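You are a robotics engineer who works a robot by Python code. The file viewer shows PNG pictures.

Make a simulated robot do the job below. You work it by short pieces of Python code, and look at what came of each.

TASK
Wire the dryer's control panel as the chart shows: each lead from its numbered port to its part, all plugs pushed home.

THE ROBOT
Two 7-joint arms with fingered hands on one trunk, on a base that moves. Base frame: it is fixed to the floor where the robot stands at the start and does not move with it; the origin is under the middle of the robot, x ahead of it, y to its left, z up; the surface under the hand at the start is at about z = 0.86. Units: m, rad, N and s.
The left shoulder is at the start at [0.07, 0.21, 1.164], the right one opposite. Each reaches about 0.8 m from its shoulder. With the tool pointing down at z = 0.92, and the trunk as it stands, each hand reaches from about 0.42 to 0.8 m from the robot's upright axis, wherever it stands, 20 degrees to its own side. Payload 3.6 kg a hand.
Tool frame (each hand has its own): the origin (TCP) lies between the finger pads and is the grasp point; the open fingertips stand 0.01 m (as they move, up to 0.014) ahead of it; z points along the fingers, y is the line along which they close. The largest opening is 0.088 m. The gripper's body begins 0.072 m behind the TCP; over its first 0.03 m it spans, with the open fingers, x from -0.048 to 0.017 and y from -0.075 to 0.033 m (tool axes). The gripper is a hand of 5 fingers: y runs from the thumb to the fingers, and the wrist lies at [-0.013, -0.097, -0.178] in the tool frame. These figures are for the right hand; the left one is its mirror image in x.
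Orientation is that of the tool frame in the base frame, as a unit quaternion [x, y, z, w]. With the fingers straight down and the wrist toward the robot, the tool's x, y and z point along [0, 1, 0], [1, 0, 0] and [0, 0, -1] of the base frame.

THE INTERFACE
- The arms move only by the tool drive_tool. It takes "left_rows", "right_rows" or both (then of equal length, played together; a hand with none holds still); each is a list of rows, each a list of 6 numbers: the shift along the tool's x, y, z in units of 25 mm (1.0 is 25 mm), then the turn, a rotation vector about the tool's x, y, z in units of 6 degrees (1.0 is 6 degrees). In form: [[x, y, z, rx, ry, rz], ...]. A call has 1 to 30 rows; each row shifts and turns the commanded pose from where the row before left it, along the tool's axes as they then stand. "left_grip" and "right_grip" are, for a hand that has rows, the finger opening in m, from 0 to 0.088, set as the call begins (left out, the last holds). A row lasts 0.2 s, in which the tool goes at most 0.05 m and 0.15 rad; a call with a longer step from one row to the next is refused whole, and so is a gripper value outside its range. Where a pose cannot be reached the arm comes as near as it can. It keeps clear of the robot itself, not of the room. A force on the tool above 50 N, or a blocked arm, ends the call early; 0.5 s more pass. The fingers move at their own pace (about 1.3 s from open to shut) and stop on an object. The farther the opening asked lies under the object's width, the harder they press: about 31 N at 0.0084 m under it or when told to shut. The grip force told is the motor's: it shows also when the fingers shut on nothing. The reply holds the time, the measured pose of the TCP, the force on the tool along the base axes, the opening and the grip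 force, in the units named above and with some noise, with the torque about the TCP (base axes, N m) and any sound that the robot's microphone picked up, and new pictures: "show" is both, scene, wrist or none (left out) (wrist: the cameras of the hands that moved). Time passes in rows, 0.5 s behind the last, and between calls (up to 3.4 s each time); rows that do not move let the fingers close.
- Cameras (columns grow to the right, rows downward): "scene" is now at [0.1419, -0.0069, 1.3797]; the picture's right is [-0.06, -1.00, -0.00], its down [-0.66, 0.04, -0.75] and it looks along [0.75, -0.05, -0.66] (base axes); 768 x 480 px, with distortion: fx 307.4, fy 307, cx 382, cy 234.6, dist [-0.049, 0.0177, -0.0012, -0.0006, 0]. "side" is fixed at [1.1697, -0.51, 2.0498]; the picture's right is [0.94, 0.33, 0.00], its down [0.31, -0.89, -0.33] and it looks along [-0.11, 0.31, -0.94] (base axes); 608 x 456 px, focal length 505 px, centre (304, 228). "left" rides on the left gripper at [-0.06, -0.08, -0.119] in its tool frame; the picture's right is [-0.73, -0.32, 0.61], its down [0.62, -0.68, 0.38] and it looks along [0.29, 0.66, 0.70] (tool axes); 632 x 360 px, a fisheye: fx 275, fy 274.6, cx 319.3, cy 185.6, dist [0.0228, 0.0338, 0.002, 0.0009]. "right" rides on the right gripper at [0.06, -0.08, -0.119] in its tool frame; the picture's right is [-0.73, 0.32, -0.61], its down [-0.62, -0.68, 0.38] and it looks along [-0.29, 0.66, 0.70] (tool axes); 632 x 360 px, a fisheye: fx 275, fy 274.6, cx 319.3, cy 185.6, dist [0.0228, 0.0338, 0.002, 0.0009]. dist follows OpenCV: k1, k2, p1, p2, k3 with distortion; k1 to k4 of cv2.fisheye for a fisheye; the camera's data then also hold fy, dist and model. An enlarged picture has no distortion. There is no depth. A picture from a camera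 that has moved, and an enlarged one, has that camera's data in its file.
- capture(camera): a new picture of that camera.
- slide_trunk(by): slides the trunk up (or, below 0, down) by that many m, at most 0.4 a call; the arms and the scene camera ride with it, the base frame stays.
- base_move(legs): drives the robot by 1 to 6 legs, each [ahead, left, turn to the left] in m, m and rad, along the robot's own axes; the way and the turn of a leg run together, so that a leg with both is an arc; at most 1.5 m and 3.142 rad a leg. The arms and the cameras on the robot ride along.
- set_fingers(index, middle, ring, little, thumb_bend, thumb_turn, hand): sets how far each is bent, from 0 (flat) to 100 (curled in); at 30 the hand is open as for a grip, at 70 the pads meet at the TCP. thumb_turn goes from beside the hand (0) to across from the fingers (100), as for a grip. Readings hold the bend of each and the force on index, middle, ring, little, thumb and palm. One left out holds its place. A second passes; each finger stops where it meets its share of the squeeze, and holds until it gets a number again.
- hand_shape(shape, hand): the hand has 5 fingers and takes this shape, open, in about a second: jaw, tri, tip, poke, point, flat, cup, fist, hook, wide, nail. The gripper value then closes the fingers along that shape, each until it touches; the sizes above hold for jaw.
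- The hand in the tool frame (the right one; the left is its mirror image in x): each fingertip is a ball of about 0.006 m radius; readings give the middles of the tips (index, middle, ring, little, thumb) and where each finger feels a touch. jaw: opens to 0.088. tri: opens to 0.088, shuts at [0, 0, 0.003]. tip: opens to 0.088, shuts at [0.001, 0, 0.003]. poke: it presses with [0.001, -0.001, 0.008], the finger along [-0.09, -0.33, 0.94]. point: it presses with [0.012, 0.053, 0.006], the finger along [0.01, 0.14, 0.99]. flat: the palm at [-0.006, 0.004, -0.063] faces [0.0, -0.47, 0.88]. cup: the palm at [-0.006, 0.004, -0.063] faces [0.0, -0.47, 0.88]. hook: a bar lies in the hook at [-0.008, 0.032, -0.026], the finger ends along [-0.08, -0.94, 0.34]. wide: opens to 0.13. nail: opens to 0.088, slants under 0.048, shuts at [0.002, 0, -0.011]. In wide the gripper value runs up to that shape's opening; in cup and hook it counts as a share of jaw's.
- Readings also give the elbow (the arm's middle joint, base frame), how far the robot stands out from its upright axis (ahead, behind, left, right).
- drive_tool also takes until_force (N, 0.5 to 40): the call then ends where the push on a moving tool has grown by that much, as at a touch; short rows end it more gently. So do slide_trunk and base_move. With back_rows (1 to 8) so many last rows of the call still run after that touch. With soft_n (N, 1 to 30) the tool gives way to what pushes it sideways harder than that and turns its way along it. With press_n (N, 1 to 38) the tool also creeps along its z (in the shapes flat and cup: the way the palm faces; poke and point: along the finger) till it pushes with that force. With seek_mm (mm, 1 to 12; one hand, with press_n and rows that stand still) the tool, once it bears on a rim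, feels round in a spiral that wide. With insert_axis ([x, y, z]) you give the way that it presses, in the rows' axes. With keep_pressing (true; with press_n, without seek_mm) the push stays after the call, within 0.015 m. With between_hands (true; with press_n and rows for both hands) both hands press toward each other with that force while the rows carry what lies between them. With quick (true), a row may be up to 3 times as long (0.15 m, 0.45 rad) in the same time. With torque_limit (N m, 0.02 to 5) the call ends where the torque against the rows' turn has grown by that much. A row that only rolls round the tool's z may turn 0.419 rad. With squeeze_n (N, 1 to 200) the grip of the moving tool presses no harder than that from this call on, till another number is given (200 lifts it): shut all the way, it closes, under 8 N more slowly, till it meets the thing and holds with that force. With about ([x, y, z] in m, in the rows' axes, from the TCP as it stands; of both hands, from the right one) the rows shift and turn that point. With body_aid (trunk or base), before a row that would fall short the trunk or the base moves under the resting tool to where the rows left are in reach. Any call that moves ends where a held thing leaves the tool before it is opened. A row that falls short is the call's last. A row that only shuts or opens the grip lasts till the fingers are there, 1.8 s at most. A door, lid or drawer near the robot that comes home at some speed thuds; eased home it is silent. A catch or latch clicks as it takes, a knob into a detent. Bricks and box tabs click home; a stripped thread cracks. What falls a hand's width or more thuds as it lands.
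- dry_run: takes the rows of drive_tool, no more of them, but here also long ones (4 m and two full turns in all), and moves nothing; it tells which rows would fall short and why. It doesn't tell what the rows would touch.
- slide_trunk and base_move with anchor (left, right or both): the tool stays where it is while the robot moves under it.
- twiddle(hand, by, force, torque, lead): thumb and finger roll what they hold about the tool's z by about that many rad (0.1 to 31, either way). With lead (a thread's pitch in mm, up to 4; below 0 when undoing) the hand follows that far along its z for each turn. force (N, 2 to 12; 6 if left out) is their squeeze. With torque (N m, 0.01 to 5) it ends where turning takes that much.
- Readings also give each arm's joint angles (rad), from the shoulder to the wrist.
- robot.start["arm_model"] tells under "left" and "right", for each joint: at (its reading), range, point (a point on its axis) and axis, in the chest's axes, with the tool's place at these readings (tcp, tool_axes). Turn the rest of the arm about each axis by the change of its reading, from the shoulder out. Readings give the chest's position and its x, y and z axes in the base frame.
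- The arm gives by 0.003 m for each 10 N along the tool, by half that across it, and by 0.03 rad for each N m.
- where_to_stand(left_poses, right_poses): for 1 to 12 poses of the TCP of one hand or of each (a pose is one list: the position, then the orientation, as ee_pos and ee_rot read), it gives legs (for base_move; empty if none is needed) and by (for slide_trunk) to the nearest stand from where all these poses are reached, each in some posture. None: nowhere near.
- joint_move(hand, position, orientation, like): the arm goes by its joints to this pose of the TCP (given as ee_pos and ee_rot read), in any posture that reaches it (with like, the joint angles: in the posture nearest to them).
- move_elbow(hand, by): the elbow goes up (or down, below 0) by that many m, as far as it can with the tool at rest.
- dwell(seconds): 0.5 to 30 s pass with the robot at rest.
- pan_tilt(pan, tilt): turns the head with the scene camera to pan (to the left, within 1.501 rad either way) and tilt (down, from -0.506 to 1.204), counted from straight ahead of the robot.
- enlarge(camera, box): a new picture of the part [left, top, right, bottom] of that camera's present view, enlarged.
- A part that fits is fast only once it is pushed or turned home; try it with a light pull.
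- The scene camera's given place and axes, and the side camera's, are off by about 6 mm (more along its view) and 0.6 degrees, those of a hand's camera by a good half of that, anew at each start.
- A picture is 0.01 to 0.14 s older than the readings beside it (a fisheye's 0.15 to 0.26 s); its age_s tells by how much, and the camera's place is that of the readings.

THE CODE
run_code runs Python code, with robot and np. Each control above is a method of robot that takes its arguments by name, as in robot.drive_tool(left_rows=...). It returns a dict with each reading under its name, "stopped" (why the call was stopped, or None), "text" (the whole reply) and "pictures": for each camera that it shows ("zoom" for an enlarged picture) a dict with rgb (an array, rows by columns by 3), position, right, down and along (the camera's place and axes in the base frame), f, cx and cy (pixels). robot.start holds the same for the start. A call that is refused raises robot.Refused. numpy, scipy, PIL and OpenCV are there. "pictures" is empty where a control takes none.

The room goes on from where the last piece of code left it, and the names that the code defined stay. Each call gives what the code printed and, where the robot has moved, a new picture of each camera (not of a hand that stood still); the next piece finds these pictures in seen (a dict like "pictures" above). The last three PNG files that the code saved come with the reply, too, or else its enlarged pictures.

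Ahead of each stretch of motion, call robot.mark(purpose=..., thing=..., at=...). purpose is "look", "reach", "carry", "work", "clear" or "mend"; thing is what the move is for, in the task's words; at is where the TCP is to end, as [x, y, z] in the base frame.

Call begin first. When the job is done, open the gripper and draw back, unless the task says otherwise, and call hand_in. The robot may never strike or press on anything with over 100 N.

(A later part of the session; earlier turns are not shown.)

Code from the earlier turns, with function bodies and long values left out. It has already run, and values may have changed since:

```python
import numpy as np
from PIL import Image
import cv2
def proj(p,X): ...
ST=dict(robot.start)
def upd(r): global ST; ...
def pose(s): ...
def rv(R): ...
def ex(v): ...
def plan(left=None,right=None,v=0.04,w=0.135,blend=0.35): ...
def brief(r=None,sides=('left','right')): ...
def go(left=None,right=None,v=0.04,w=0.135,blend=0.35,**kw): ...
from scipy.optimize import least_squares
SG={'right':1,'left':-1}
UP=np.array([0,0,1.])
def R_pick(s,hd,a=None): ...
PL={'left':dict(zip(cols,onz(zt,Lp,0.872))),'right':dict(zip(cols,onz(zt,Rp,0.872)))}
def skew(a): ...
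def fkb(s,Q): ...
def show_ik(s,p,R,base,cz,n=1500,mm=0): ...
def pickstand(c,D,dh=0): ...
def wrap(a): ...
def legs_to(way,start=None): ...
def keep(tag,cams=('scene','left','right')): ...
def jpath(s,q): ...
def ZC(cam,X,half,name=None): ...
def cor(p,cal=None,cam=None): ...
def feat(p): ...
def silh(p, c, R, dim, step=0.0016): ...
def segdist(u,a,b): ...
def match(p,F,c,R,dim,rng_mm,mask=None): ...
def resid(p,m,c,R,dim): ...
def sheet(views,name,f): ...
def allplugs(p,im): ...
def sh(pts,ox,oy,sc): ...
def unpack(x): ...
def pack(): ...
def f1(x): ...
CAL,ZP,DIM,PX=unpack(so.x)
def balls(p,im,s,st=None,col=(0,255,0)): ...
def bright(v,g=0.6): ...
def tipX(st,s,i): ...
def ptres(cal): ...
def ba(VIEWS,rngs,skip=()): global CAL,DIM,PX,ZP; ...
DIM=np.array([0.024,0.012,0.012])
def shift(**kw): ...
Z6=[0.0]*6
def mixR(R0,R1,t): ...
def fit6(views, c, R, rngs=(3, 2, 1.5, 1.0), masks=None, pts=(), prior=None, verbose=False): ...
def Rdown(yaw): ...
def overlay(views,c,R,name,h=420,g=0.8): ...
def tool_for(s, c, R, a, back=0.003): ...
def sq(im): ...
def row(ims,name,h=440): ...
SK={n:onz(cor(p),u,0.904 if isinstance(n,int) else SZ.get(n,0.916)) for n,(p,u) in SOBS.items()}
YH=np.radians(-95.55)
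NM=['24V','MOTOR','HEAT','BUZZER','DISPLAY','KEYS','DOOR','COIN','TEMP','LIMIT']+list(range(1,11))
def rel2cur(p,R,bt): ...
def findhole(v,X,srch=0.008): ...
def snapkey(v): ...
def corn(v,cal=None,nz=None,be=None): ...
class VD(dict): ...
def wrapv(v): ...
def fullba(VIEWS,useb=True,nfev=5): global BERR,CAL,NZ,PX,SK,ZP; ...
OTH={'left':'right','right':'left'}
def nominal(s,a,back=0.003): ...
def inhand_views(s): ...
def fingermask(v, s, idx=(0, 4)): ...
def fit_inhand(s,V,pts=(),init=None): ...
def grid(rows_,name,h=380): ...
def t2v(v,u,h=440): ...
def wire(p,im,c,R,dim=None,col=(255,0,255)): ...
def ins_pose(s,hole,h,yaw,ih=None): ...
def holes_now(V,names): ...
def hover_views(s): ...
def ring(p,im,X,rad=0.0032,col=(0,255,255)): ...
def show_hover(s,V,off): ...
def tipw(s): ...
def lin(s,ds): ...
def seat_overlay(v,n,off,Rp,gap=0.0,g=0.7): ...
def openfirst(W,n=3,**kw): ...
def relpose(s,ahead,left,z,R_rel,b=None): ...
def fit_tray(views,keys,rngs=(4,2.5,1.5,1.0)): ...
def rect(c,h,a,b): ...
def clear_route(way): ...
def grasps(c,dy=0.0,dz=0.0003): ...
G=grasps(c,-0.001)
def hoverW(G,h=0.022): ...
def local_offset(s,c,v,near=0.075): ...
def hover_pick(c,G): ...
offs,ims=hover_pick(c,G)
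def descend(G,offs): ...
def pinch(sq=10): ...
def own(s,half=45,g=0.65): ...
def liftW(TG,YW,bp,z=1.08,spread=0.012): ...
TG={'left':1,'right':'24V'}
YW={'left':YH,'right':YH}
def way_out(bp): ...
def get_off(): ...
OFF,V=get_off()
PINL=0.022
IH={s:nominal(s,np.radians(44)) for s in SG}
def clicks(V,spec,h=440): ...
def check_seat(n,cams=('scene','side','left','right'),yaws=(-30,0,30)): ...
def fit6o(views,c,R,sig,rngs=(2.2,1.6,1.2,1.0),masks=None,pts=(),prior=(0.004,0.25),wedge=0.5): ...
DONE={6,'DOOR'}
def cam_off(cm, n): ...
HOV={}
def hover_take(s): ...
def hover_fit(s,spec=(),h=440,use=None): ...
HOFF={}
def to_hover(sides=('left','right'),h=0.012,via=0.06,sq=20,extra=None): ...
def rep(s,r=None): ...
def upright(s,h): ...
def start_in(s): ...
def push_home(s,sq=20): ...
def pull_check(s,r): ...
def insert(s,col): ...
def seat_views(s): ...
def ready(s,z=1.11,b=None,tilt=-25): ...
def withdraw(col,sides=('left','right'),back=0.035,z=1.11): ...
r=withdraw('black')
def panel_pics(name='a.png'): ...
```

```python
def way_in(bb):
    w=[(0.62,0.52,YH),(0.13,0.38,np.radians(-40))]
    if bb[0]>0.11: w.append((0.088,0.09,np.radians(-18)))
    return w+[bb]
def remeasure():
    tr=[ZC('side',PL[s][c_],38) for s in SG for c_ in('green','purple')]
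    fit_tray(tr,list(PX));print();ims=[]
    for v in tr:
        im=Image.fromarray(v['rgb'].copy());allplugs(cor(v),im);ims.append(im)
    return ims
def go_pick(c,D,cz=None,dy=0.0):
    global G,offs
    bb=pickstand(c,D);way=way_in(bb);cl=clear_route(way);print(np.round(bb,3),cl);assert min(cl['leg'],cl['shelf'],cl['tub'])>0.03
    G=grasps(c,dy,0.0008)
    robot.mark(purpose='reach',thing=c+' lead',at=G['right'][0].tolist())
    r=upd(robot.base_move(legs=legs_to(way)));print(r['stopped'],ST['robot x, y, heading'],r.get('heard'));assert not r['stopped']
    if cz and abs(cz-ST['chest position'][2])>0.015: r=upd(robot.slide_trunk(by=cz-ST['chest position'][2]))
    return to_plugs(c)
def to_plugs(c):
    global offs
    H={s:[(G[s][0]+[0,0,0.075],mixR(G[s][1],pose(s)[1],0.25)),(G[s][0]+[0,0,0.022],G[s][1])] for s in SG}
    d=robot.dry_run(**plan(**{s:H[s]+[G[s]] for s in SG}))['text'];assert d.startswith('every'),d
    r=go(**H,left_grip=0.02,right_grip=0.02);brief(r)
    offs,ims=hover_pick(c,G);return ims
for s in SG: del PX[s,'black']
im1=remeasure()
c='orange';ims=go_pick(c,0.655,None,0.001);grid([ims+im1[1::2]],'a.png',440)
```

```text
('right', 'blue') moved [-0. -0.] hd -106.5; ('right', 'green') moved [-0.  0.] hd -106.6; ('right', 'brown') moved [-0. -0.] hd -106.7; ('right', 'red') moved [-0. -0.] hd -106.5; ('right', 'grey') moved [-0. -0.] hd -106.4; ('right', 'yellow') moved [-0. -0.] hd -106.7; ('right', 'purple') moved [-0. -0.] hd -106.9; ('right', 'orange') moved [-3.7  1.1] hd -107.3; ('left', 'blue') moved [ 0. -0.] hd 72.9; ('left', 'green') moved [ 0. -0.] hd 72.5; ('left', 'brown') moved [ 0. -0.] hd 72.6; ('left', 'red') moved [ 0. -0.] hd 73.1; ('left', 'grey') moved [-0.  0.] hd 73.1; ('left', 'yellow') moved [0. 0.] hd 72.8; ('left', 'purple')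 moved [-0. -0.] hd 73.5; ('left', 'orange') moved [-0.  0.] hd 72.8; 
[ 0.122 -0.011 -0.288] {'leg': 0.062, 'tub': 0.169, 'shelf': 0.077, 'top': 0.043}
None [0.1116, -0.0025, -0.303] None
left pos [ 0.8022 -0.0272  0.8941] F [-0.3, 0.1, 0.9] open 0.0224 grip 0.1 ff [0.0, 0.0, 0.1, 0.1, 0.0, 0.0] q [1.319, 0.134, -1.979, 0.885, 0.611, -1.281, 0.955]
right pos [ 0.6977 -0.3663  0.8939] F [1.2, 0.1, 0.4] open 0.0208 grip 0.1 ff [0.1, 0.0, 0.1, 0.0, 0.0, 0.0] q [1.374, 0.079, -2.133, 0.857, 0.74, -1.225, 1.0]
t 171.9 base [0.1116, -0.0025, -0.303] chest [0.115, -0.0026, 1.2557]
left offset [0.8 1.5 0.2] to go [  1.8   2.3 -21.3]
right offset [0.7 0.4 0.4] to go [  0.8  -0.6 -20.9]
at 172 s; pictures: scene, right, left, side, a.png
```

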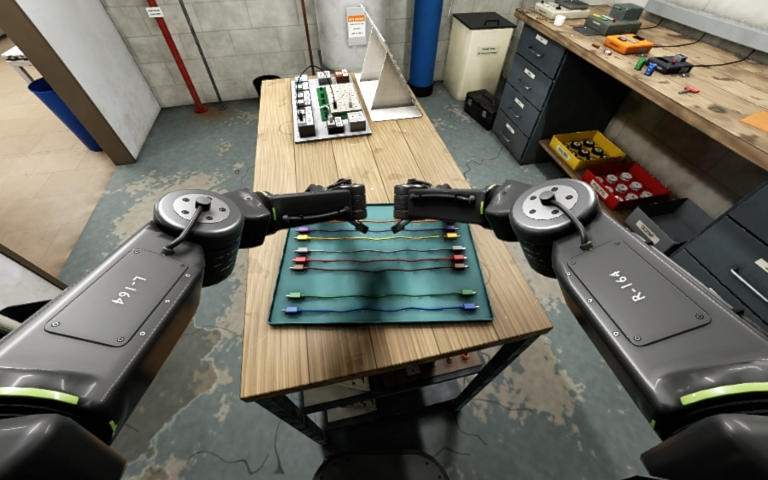

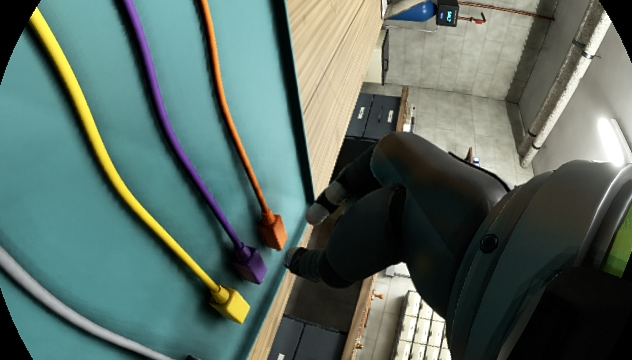

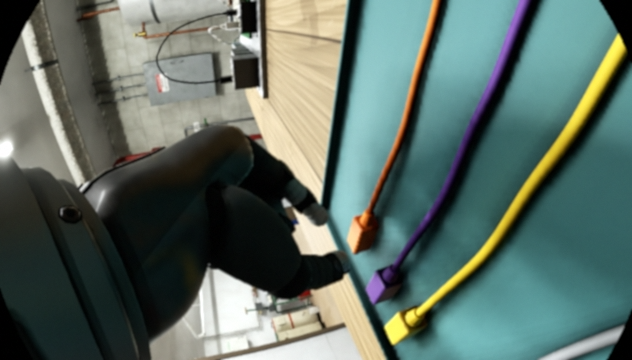

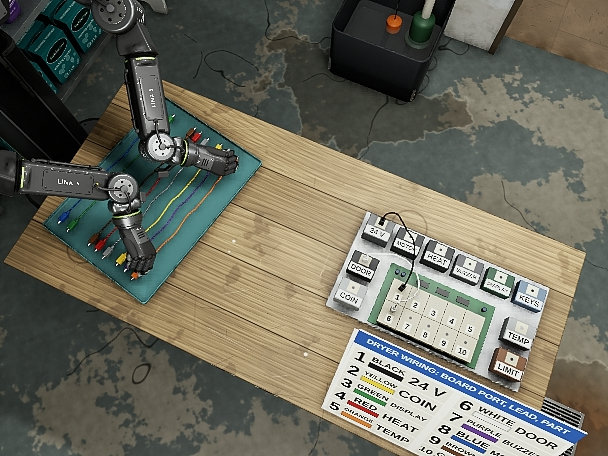

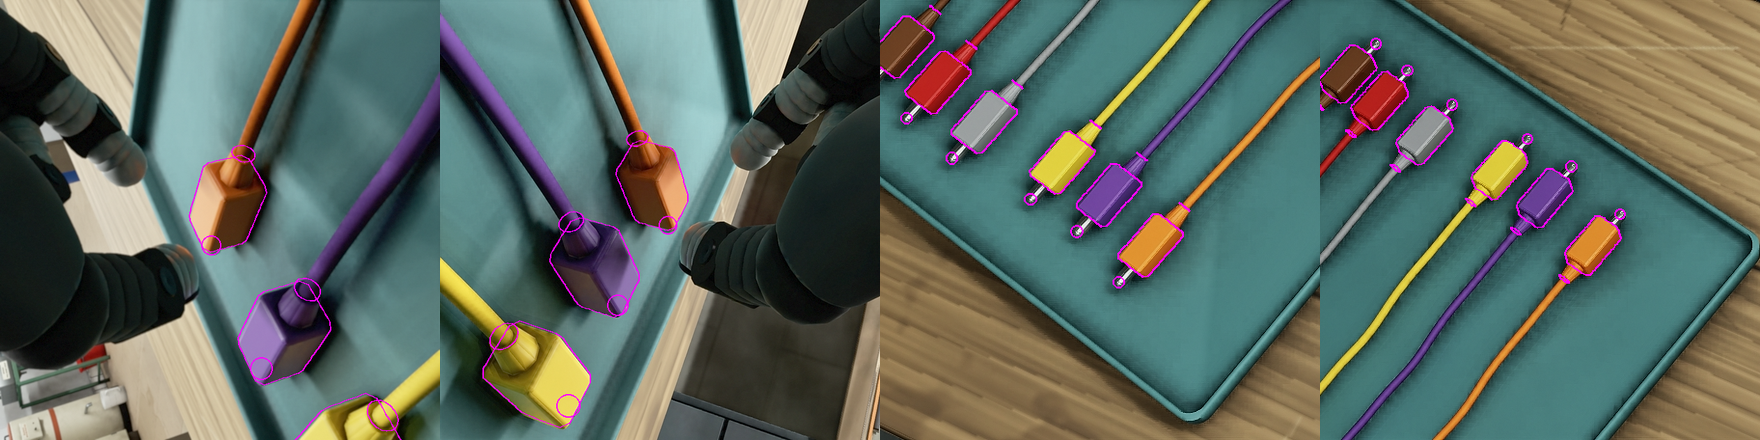

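```python
def grab(c,dy=0.0):
    global IH
    o2={s:offs[s]+dy*G[s][1][:,1] for s in SG}
    r=descend(G,o2)
    if not all(abs((G[s][0]+o2[s]-pose(s)[0])[2])<0.0022 for s in SG): print('NOT DOWN');return False
    r=pinch()
    ok=True
    for s in SG:
        ti,tt=np.array(ST[s+'_fingertips'][0]),np.array(ST[s+'_fingertips'][4])
        if not(0.016<ti[1]-tt[1]<0.024 and abs(ti[0]-tt[0])<0.0045): ok=False;print(s,'ODD PINCH')
    IH={s:nominal(s,np.radians(44),0.004) for s in SG}
    return ok
def carry(c,bp,z=1.12):
    W=liftW(TG,YW,bp,z);d=robot.dry_run(**plan(**W,v=0.035))['text'];assert d.startswith('every'),d
    robot.mark(purpose='carry',thing=c+' lead',at=(SK[TG['left']]+[0,0,0.015]).tolist())
    r=go(**W,v=0.035);brief(r);assert not r['stopped']
    for s in SG:
        ti,tt=np.array(ST[s+'_fingertips'][0]),np.array(ST[s+'_fingertips'][4]);assert 0.016<ti[1]-tt[1]<0.024,(s,ti,tt)
        del PX[s,c]
    way=way_out(bp);cl=clear_route(way);print(cl);assert min(cl['leg'],cl['shelf'],cl['tub'])>0.02
    r=upd(robot.base_move(legs=legs_to(way)));print(r['stopped'],ST['robot x, y, heading'],r.get('heard'));assert not r['stopped']
def high_fit():
    out=[]
    for s in('left','right'):
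        p,R=pose(s);V=[v for v in inhand_views(s) if v['cam']!='side']
        c_,Rp,e,PV,o=fit6o(V,p+R@IH[s][0],R@IH[s][1],[0.0003]+[0.0015]*(len(V)-1),masks=[fingermask(v,s) for v in V],prior=(0.003,0.15))
        IH[s]=(R.T@(c_-p),R.T@Rp);print(s,'ih',(IH[s][0]*1000).round(1),'axis',Rp[:,0].round(3),'cost %.1f'%e,(o*1000).round(1).tolist())
        out.append([wire(pv,bright(v,0.8),c_,Rp) for v,pv in zip(V,PV)])
    return out
TG={'left':'TEMP','right':5};YW={'left':YH,'right':YH};bp=(1.52,0.355,YH)
if grab(c,0.001):
    carry(c,bp);grid(high_fit(),'a.png',380)
else: grid([[own(s) for s in('left','right')]],'a.png')
```

```text
right left to go [ 0.5  0.5 -1.2] F [-0.3, -0.6, 0.2] ff [0.0, 0.1, 0.1, 0.0, 0.0, 0.1]
left left to go [-1.9  0.6 -0.2] F [-0.1, -0.9, 0.7] ff [0.2, 0.1, 0.0, 0.0, 1.0, 0.0]
stop None
right open 0.0086 grip 10.3 tips [0.0006, 0.009, 0.0028] [-0.0003, -0.0097, 0.0028] F [0.02, -0.06, 0.1]
left open 0.01 grip 10.3 tips [-0.0006, 0.0116, 0.0033] [0.0004, -0.0088, 0.0021] F [0.4, -0.17, 2.19]
left pos [ 0.6758 -0.044   1.1204] F [-0.5, 0.9, 0.2] open 0.0109 grip 5.2 ff [3.5, 0.1, 0.1, 0.0, 3.5, 0.0] q [1.403, 1.052, -1.398, 1.953, 1.297, -0.71, 1.237]
right pos [ 0.6656 -0.1715  1.1202] F [-0.2, -0.4, 0.3] open 0.0085 grip 10.2 ff [8.7, 0.0, 0.0, 0.0, 8.6, 0.0] q [1.511, 0.665, -1.527, 1.792, 1.047, -0.75, 1.592]
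t 180.6 base [0.1117, -0.0025, -0.303] chest [0.1148, -0.0014, 1.256]
{'leg': 0.071, 'tub': 0.167, 'shelf': 0.086, 'top': 0.053}
None [1.4939, 0.3382, -1.693] None
left ih [0.6 0.3 6.2] axis [ 0.041 -0.02  -0.999] cost 4.2 [[-0.1, 0.0], [1.1, -0.9], [-0.0, 0.9]]
right ih [-1.7 -1.3  5.5] axis [-0.025  0.058 -0.998] cost 1.1 [[0.1, -0.0], [-0.7, -0.2], [-0.4, 0.7]]
at 191 s; pictures: scene, right, left, side, a.png
```

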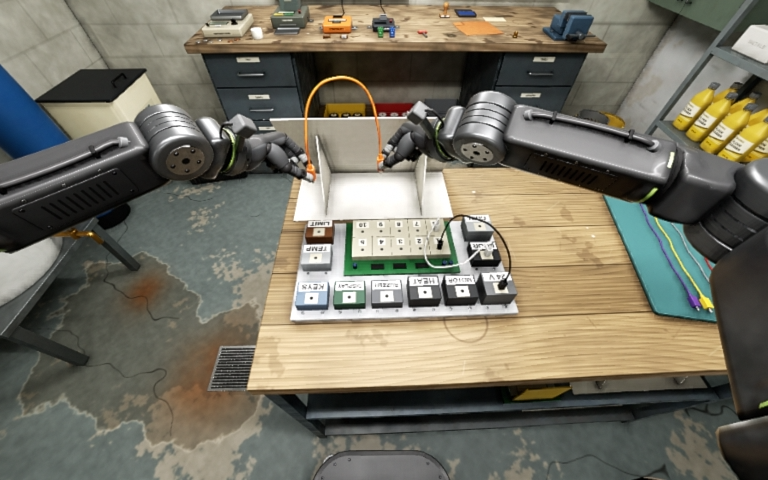

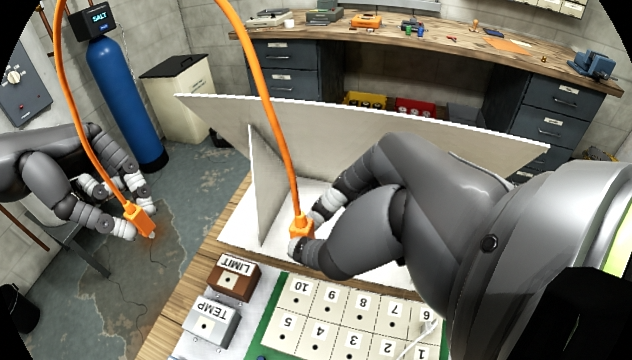

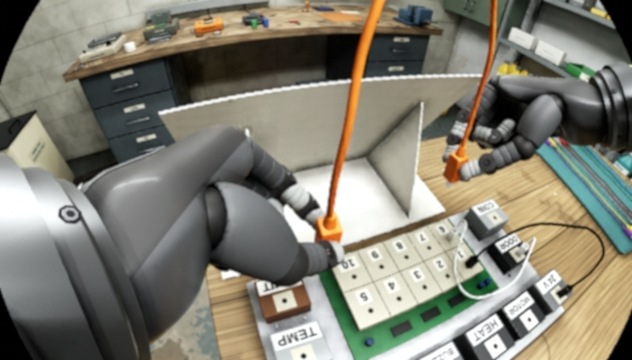

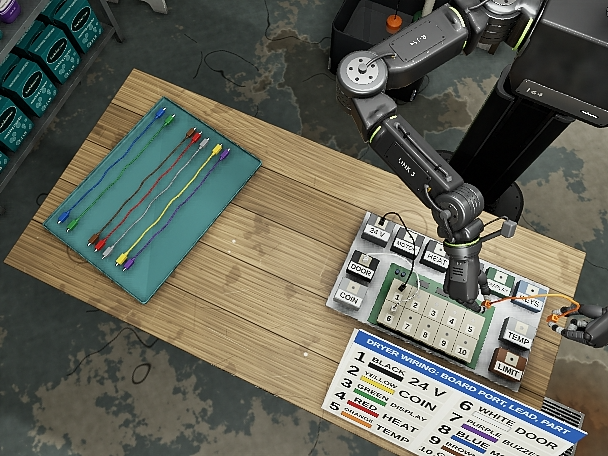

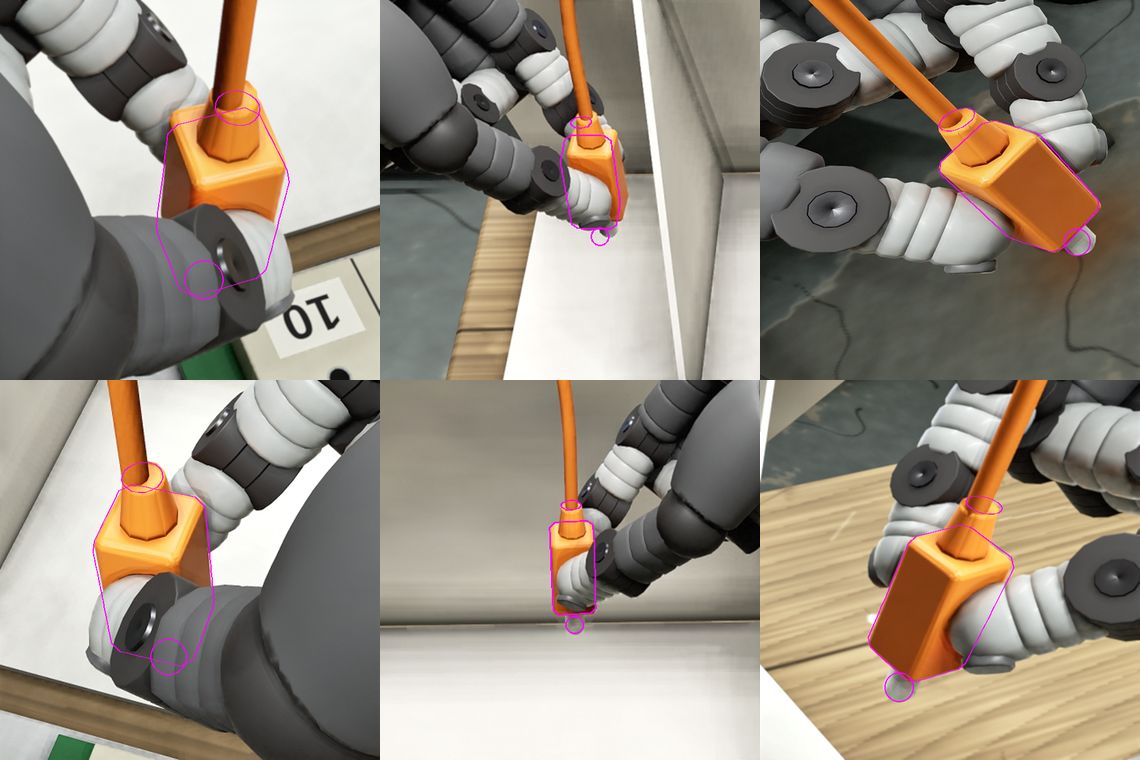

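```python
OFF=np.array([-0.0017,0.0013,0])
r=to_hover()
for s in SG: hover_take(s)
for s in SG: hover_fit(s)
grid([hover_fit(s) for s in('left','right')],'a.png',420)
```

```text
left pos [ 1.5844 -0.2023  0.942 ] F [-0.5, 0.1, -0.9] open 0.0075 grip 9.0 ff [8.2, 0.0, 0.0, 0.1, 8.2, 0.1] q [1.019, 1.056, -1.494, 1.82, 1.031, -0.304, 1.222]
right pos [ 1.4729 -0.2205  0.9322] F [0.3, -0.3, 0.1] open 0.0072 grip 20.2 ff [17.8, 0.1, 0.1, 0.1, 17.8, 0.1] q [1.028, 0.52, -1.515, 1.635, 0.353, -0.559, 1.862]
t 199.7 base [1.4939, 0.3381, -1.693] chest [1.4976, 0.3345, 1.2572]
right 5 tip-hole [ 0.4 -1.9 12.7] axis [ 0.002 -0.027 -1.   ] ih [-1.7 -1.3  4.7] cost 1.1 offs [('right', [-3.7, 2.5], 1), ('scene', [-3.0, 2.8], 5), ('left', [-1.3, 1.6], 2)] [[0.2, 0.2], [-0.2, -0.2], [0.0, 0.1]]
left TEMP tip-hole [-1.  -0.5 14.4] axis [-0.044 -0.023 -0.999] ih [-1.2 -0.7  4. ] cost 1.7 offs [('left', [-1.4, 1.8], 1), ('scene', [-3.0, 2.9], 4), ('right', [-3.9, 1.6], 3)] [[0.0, 0.2], [-0.1, -0.1], [0.2, -0.1]]
left TEMP tip-hole [-1.  -0.5 14.5] axis [-0.047 -0.024 -0.999] ih [-1.3 -0.7  3.9] cost 1.3 offs [('left', [-1.4, 1.8], 1), ('scene', [-3.0, 2.9], 4), ('right', [-3.9, 1.6], 3)] [[0.1, 0.2], [-0.1, -0.1], [0.2, -0.1]]
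right 5 tip-hole [ 0.5 -1.9 12.7] axis [ 0.003 -0.027 -1.   ] ih [-1.6 -1.3  4.6] cost 1.0 offs [('right', [-3.7, 2.5], 1), ('scene', [-3.0, 2.8], 5), ('left', [-1.3, 1.6], 2)] [[0.2, 0.2], [-0.2, -0.2], [0.0, 0.1]]
at 200 s; pictures: scene, right, left, side, a.png
```

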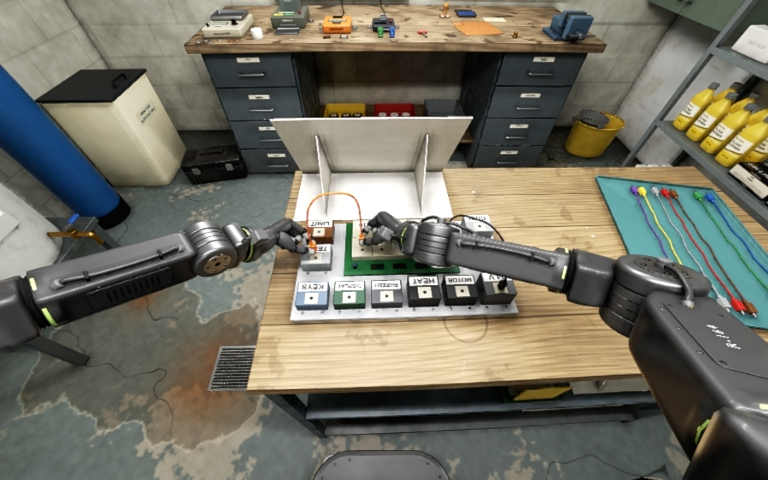

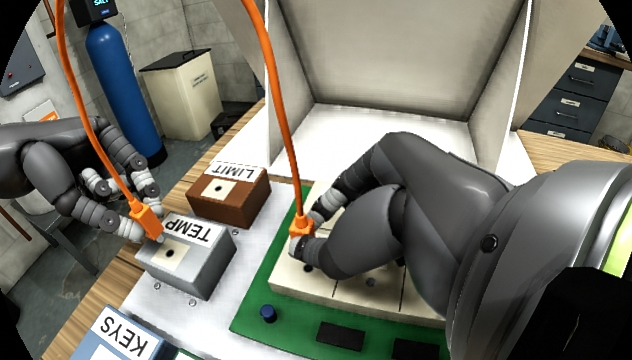

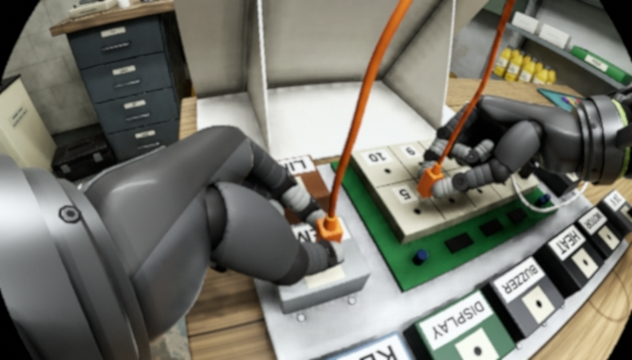

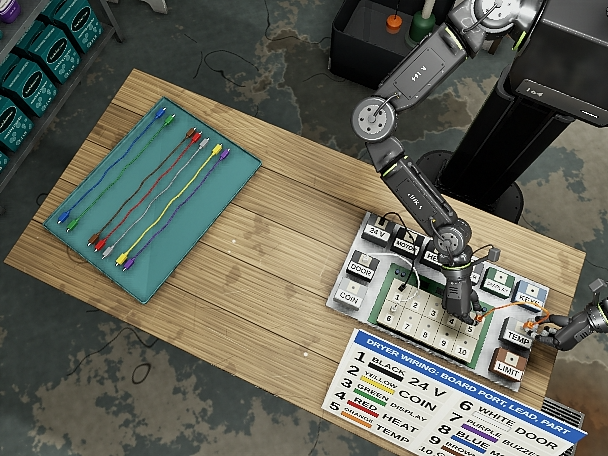

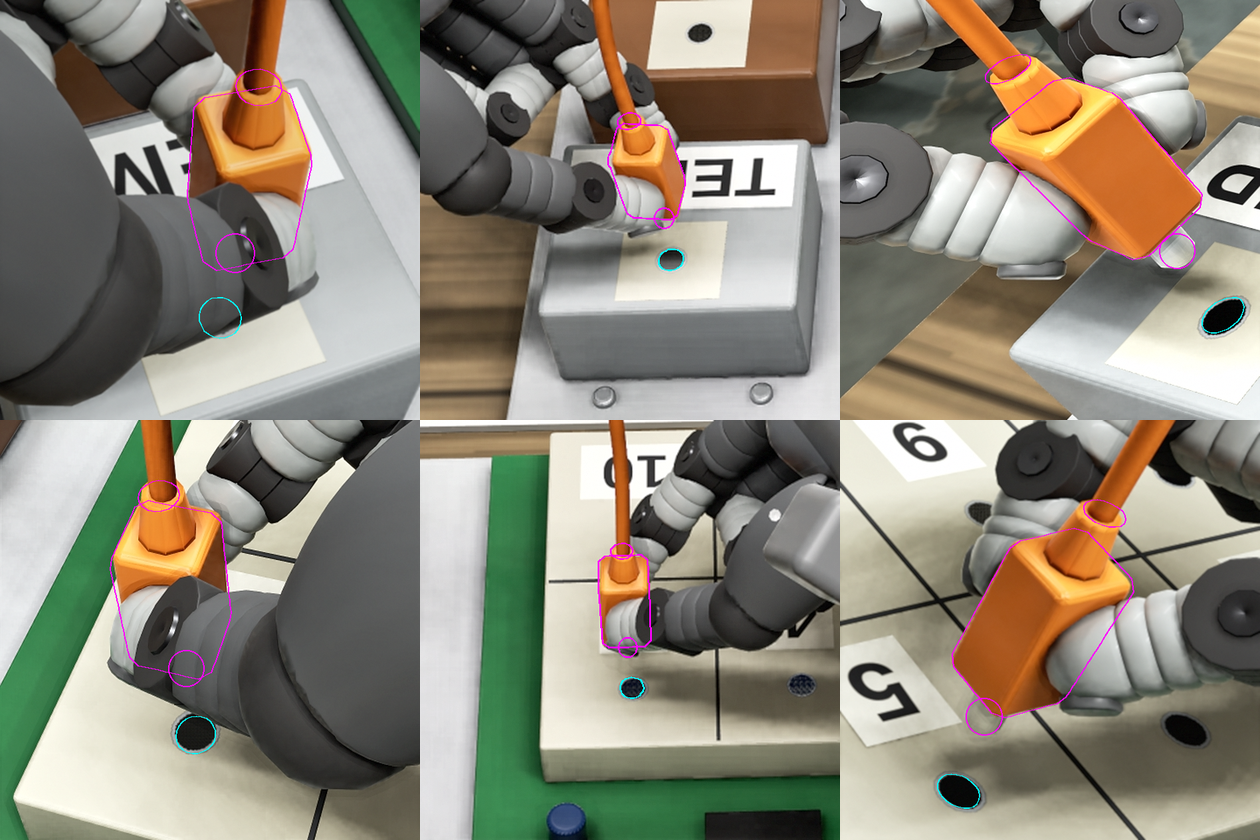

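```python
def pull_check(s,r):
    F=r.get(s+'_mean force',ST[s+'_wrist_force'])[2]
    r=upd(robot.drive_tool(**{s+'_rows':lin(s,[[0,0,(max(F,0)/1700+0.0028)/3]]*3)+[Z6]*3}));rep(s,r)
    if r[s+'_mean force'][2]>-1.2:
        r=upd(robot.drive_tool(**{s+'_rows':lin(s,[[0,0,0.0025]])+[Z6]*3}));rep(s,r)
    return r[s+'_mean force'][2]
def insert(s,col):
    n=TG[s];robot.mark(purpose='work',thing='%s lead into %s'%(col,n if isinstance(n,str) else 'port %d'%n),at=upright(s,-0.01)[0].tolist())
    if not start_in(s): print('NOT IN HOLE');return False
    r=push_home(s)
    if 'snap' not in str(r.get('heard')): print('NO SNAP');return False
    F=pull_check(s,r);print(n,'pull %.1f'%F)
    if F>-1.0: print('NO HOLD');return False
    DONE.add(n);return True
ok=insert('right',c) and insert('left',c)
grid([seat_views('left')+seat_views('right')],'b.png',316)
if ok: withdraw(c);panel_pics()
```

```text
right tip-hole [ 0.3 -0.1 -3.1] F [-0.4, 0.9, 0.4] grip 19.9 tips [0.0006, 0.009, 0.0028] [0.0012, -0.0087, 0.0018] stop stopped in row 6 (righ HEARD None
  right tip-hole [  0.5   1.4 -11.4] F [-2.06, -0.76, 13.56] grip 20.0 tips [0.0016, 0.0089, 0.0024] [0.0015, -0.0089, 0.0017] stop  HEARD snap
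  right tip-hole [ 0.6  0.5 -9. ] F [0.61, -1.55, -1.91] grip 19.4 tips [0.0012, 0.0101, 0.0028] [0.0001, -0.0094, 0.003] stop  HEARD None
5 pull -1.9
  left tip-hole [-1.4 -1.9 -2.8] F [-0.3, -0.4, 3.8] grip 19.8 tips [-0.0002, 0.0096, 0.0031] [-0.0009, -0.0084, 0.0019] stop  HEARD None
  left tip-hole [  1.8  -2.3 -12.2] F [2.16, 0.31, 18.28] grip 20.0 tips [-0.0008, 0.0088, 0.0023] [-0.0064, -0.0071, 0.0017] stop  HEARD None
NO SNAP
at 210 s; pictures: scene, right, left, side, b.png
```

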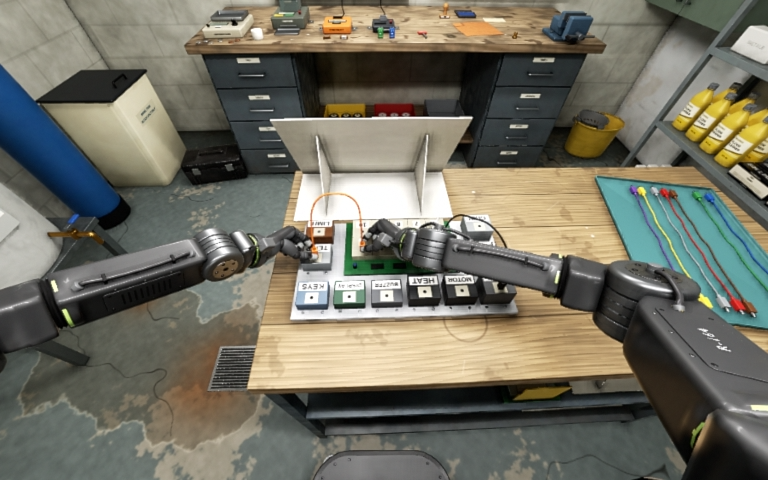

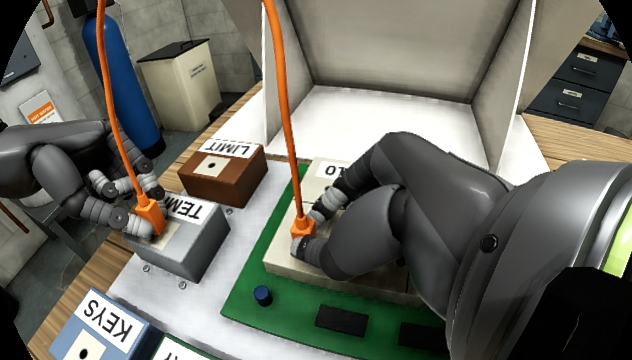

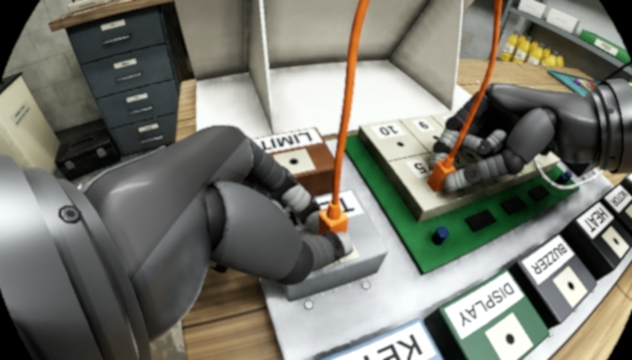

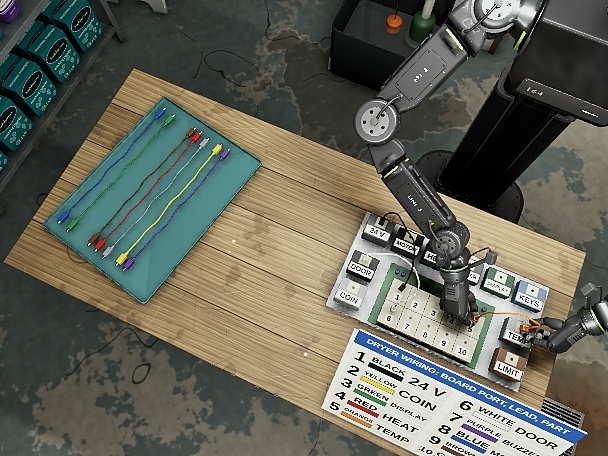

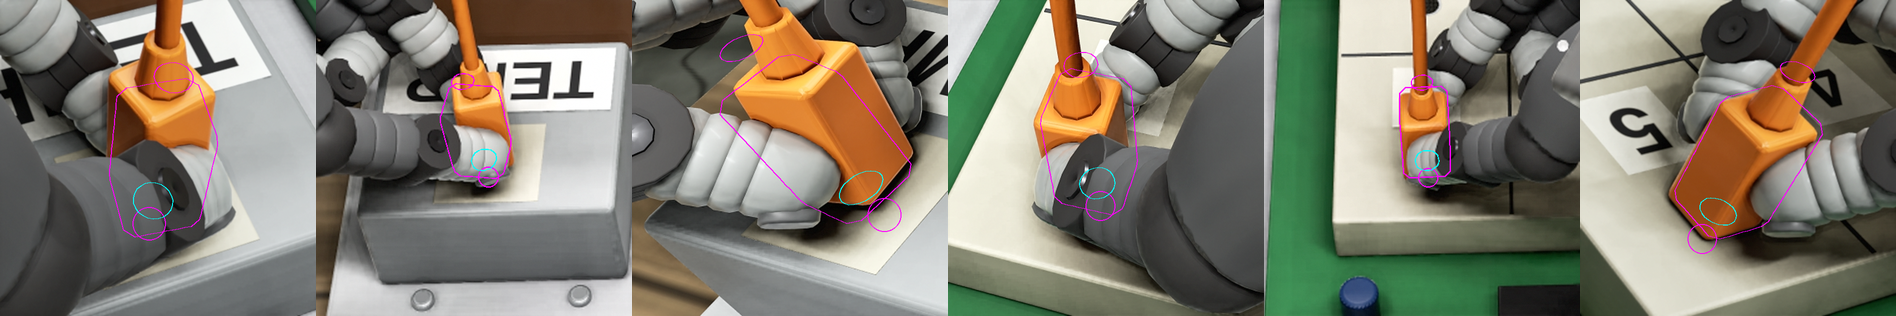

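```python
def stuck_fit(s):
    n=TG[s];X=SK[n]+HOFF[s]+[0,0,0.015];V=[]
    for cm,half in((s,46),('scene',20),(OTH[s],30)):
        v=ZC(cm,X,half);o,k=cam_off(cm,n);v['position']=v['position']-o;V.append(v)
    Rp=pose(s)[1]@IH[s][1];y0=np.arctan2(Rp[1,1],Rp[0,1]);out=[]
    masks=[fingermask(dict(v,position=v['position']+HOFF[s]),s) for v in V]
    for dy_ in(-0.25,0,0.25):
        for t in([0,0,0],[0.12,0,0],[-0.12,0,0]):
            R0=ex(t)@Rdown(y0+dy_);out.append(fit6o(V,SK[n]+[0,0,0.001]-R0[:,0]*0.014,R0,[0.0006]*3,masks=masks,rngs=(2.2,1.5,1.0)))
    c_,R_,e,PV,o=min(out,key=lambda o:o[2])
    print(n,'front-socket',((c_+R_[:,0]*0.012-SK[n])*1000).round(1),'axis',R_[:,0].round(3),'yaw',np.degrees(np.arctan2(R_[1,1],R_[0,1])-y0).round(0),'cost %.1f'%e)
    return c_,R_,[ring(cor(v),wire(pv,bright(v,0.8),c_,R_),SK[n]) for v,pv in zip(V,PV)]
c_,R_,ims=stuck_fit('left');grid([ims],'a.png',500);print(ST['left_touch'],ST['left_finger forces'],ST['left_wrist_force'])
```

```text
TEMP front-socket [ 0.7 -1.1  1.5] axis [ 0.049  0.118 -0.992] yaw 16.0 cost 1.2
[[-0.0006, 0.0073, 0.0026], None, None, None, [-0.0047, -0.0044, 0.0024]] [20.6, 0.0, 0.0, 0.0, 22.9, 0.1] [2.5, -0.4, 18.1]
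at 210 s; pictures: a.png
```

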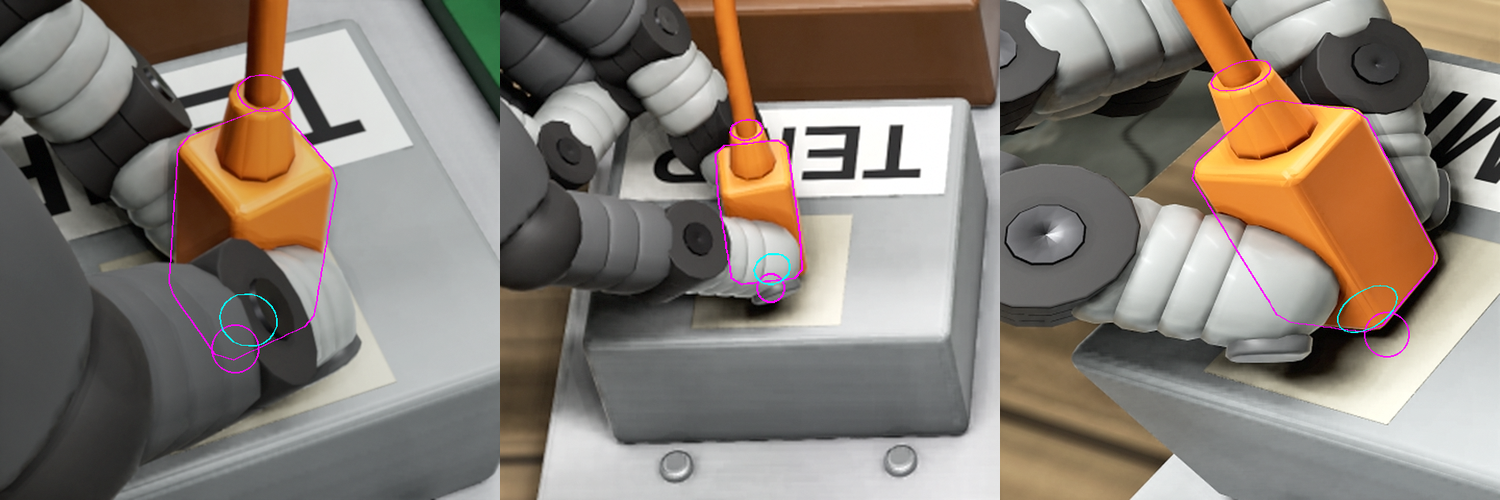

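```python
r=upd(robot.drive_tool(left_rows=lin('left',[[0.0003,0.0013,0.0003]]*3)+[Z6]*3));rep('left',r)
c_,R_,ims=stuck_fit('left');grid([ims],'a.png',440)
```

```text
left tip-hole [  1.4   0.6 -13.7] F [0.63, -6.39, 11.87] grip 20.0 tips [-0.0009, 0.0105, 0.0026] [-0.0058, -0.0065, 0.0022] stop  HEARD snap
TEMP front-socket [ 1.  -0.8 -0.8] axis [ 0.009  0.079 -0.997] yaw 20.0 cost 1.7
at 211 s; pictures: scene, side, a.png
```

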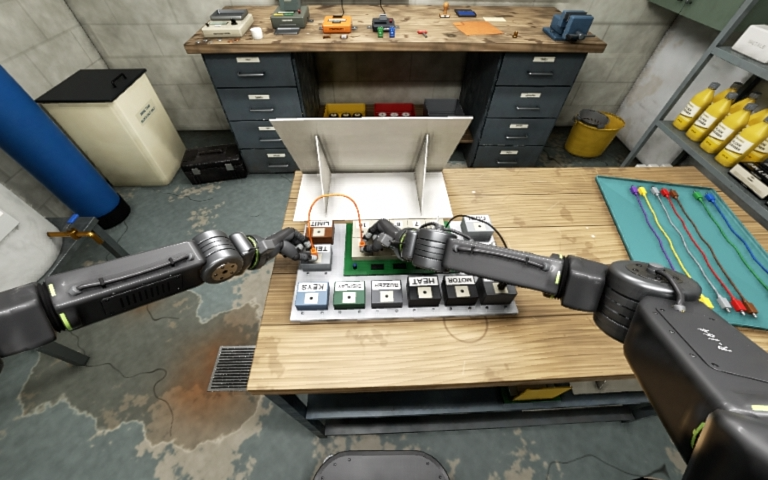

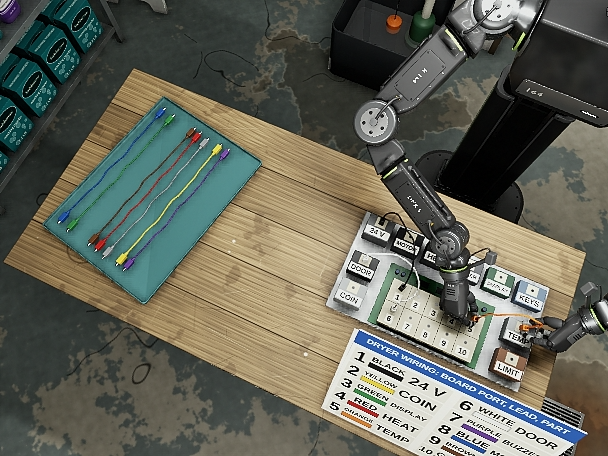

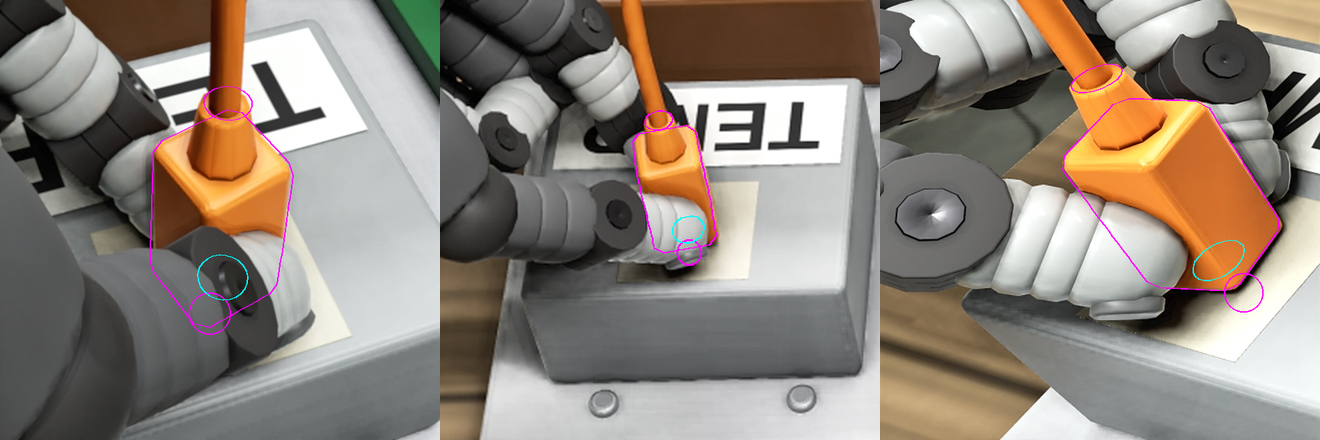

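```python
r=upd(robot.drive_tool(left_rows=lin('left',[[0,-0.001,0.0033]]*3)+[Z6]*3,squeeze_n=15));rep('left',r)
if r['left_mean force'][2]<-1.0:
    DONE.add('TEMP');withdraw(c);panel_pics()
```

```text
left tip-hole [  0.6  -0.  -12.1] F [0.64, -1.09, -3.24] grip 15.7 tips [-0.0009, 0.0105, 0.0026] [-0.0025, -0.0071, 0.0022] stop  HEARD None
left pos [ 1.5925 -0.2582  1.1126] F [-0.7, -0.4, 0.2] open 0.023 grip 0.0 ff [0.0, 0.0, 0.0, 0.1, 0.1, 0.0] q [1.482, 0.976, -1.421, 1.824, 1.255, -0.942, 1.073]
right pos [ 1.2526 -0.214   1.1097] F [0.3, -0.2, 0.5] open 0.0266 grip 0.0 ff [0.0, 0.1, 0.0, 0.0, 0.0, 0.0] q [1.602, 1.012, -1.59, 1.826, 1.311, -0.852, 1.075]
t 218.2 base [1.4939, 0.3381, -1.693] chest [1.4963, 0.3349, 1.2592]
at 218 s; pictures: scene, right, left, side, a.png
```

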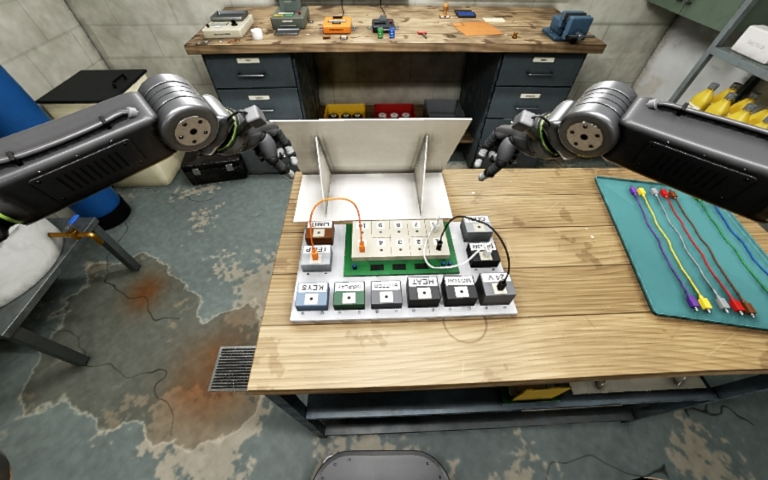

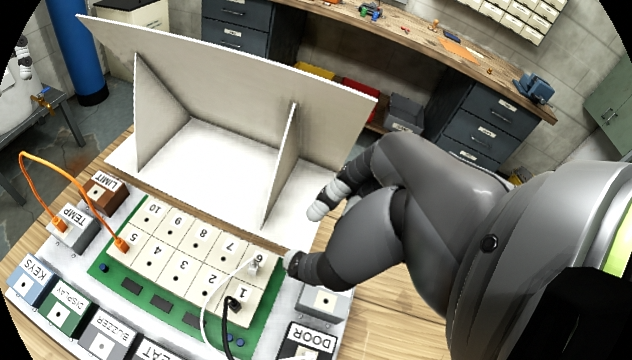

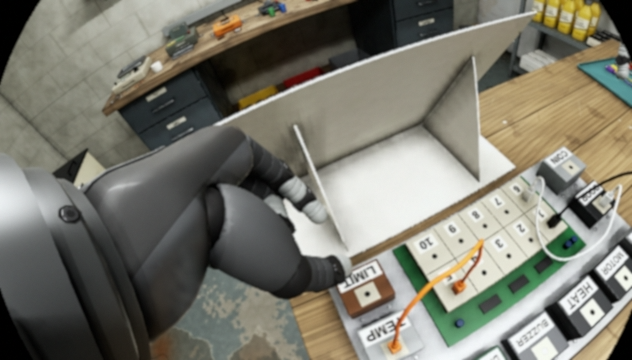

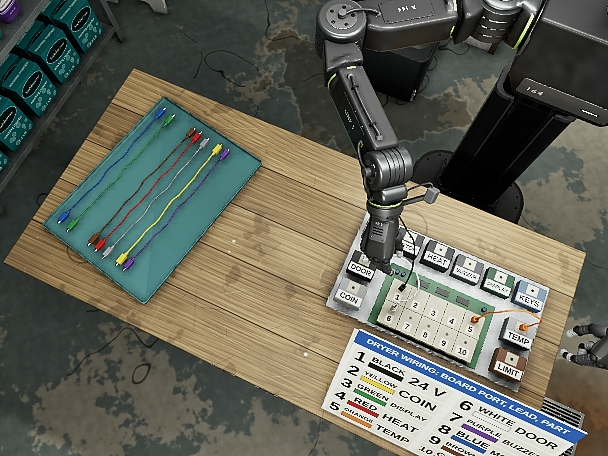

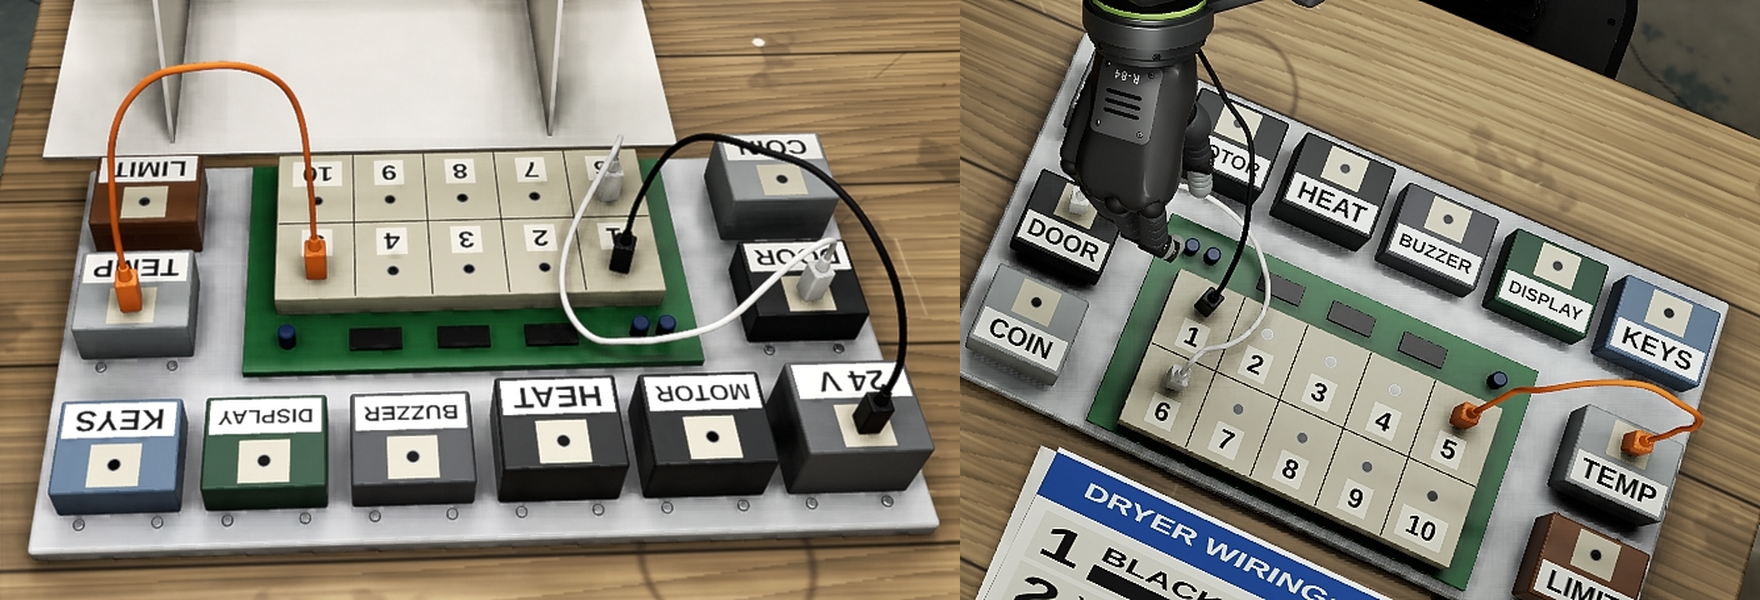

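```python
im1=remeasure()
c='yellow';ims=go_pick(c,0.645,None,-0.002);grid([ims+im1[1::2]],'a.png',400)
```

```text
('right', 'blue') moved [0. 0.] hd -106.4; ('right', 'green') moved [ 0. -0.] hd -106.6; ('right', 'brown') moved [ 0. -0.] hd -106.7; ('right', 'red') moved [0. 0.] hd -106.4; ('right', 'grey') moved [0. 0.] hd -106.4; ('right', 'yellow') moved [ 0. -0.] hd -106.8; ('right', 'purple') moved [-2.3  0.7] hd -107.5; ('left', 'blue') moved [ 0. -0.] hd 73.1; ('left', 'green') moved [ 0. -0.] hd 72.7; ('left', 'brown') moved [-0.  0.] hd 72.6; ('left', 'red') moved [ 0. -0.] hd 73.3; ('left', 'grey') moved [0. 0.] hd 73.2; ('left', 'yellow') moved [0.1 0. ] hd 72.9; ('left', 'purple') moved [0.1 0. ] hd 73.6; 
[ 0.079  0.007 -0.288] {'leg': 0.075, 'tub': 0.169, 'shelf': 0.067, 'top': 0.053}
None [0.0789, 0.0222, -0.291] None
left pos [ 0.7476 -0.0051  0.8955] F [0.2, -0.2, 1.0] open 0.021 grip 0.2 ff [0.0, 0.0, 0.0, 0.0, 0.1, 0.0] q [1.302, 0.164, -1.93, 1.0, 0.55, -1.356, 0.983]
right pos [ 0.6442 -0.3454  0.8968] F [-0.4, -0.8, 1.3] open 0.0207 grip 0.1 ff [0.0, 0.1, 0.1, 0.0, 0.0, 0.1] q [1.365, 0.195, -2.051, 1.047, 0.632, -1.318, 1.047]
t 231.4 base [0.0789, 0.0222, -0.291] chest [0.082, 0.0184, 1.2568]
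left offset [-0.1  0.7  0. ] to go [ -1.2   1.5 -22.8]
right offset [-0.5 -0.2  0.5] to go [ -0.1  -1.3 -23.6]
at 231 s; pictures: scene, right, left, side, a.png
```

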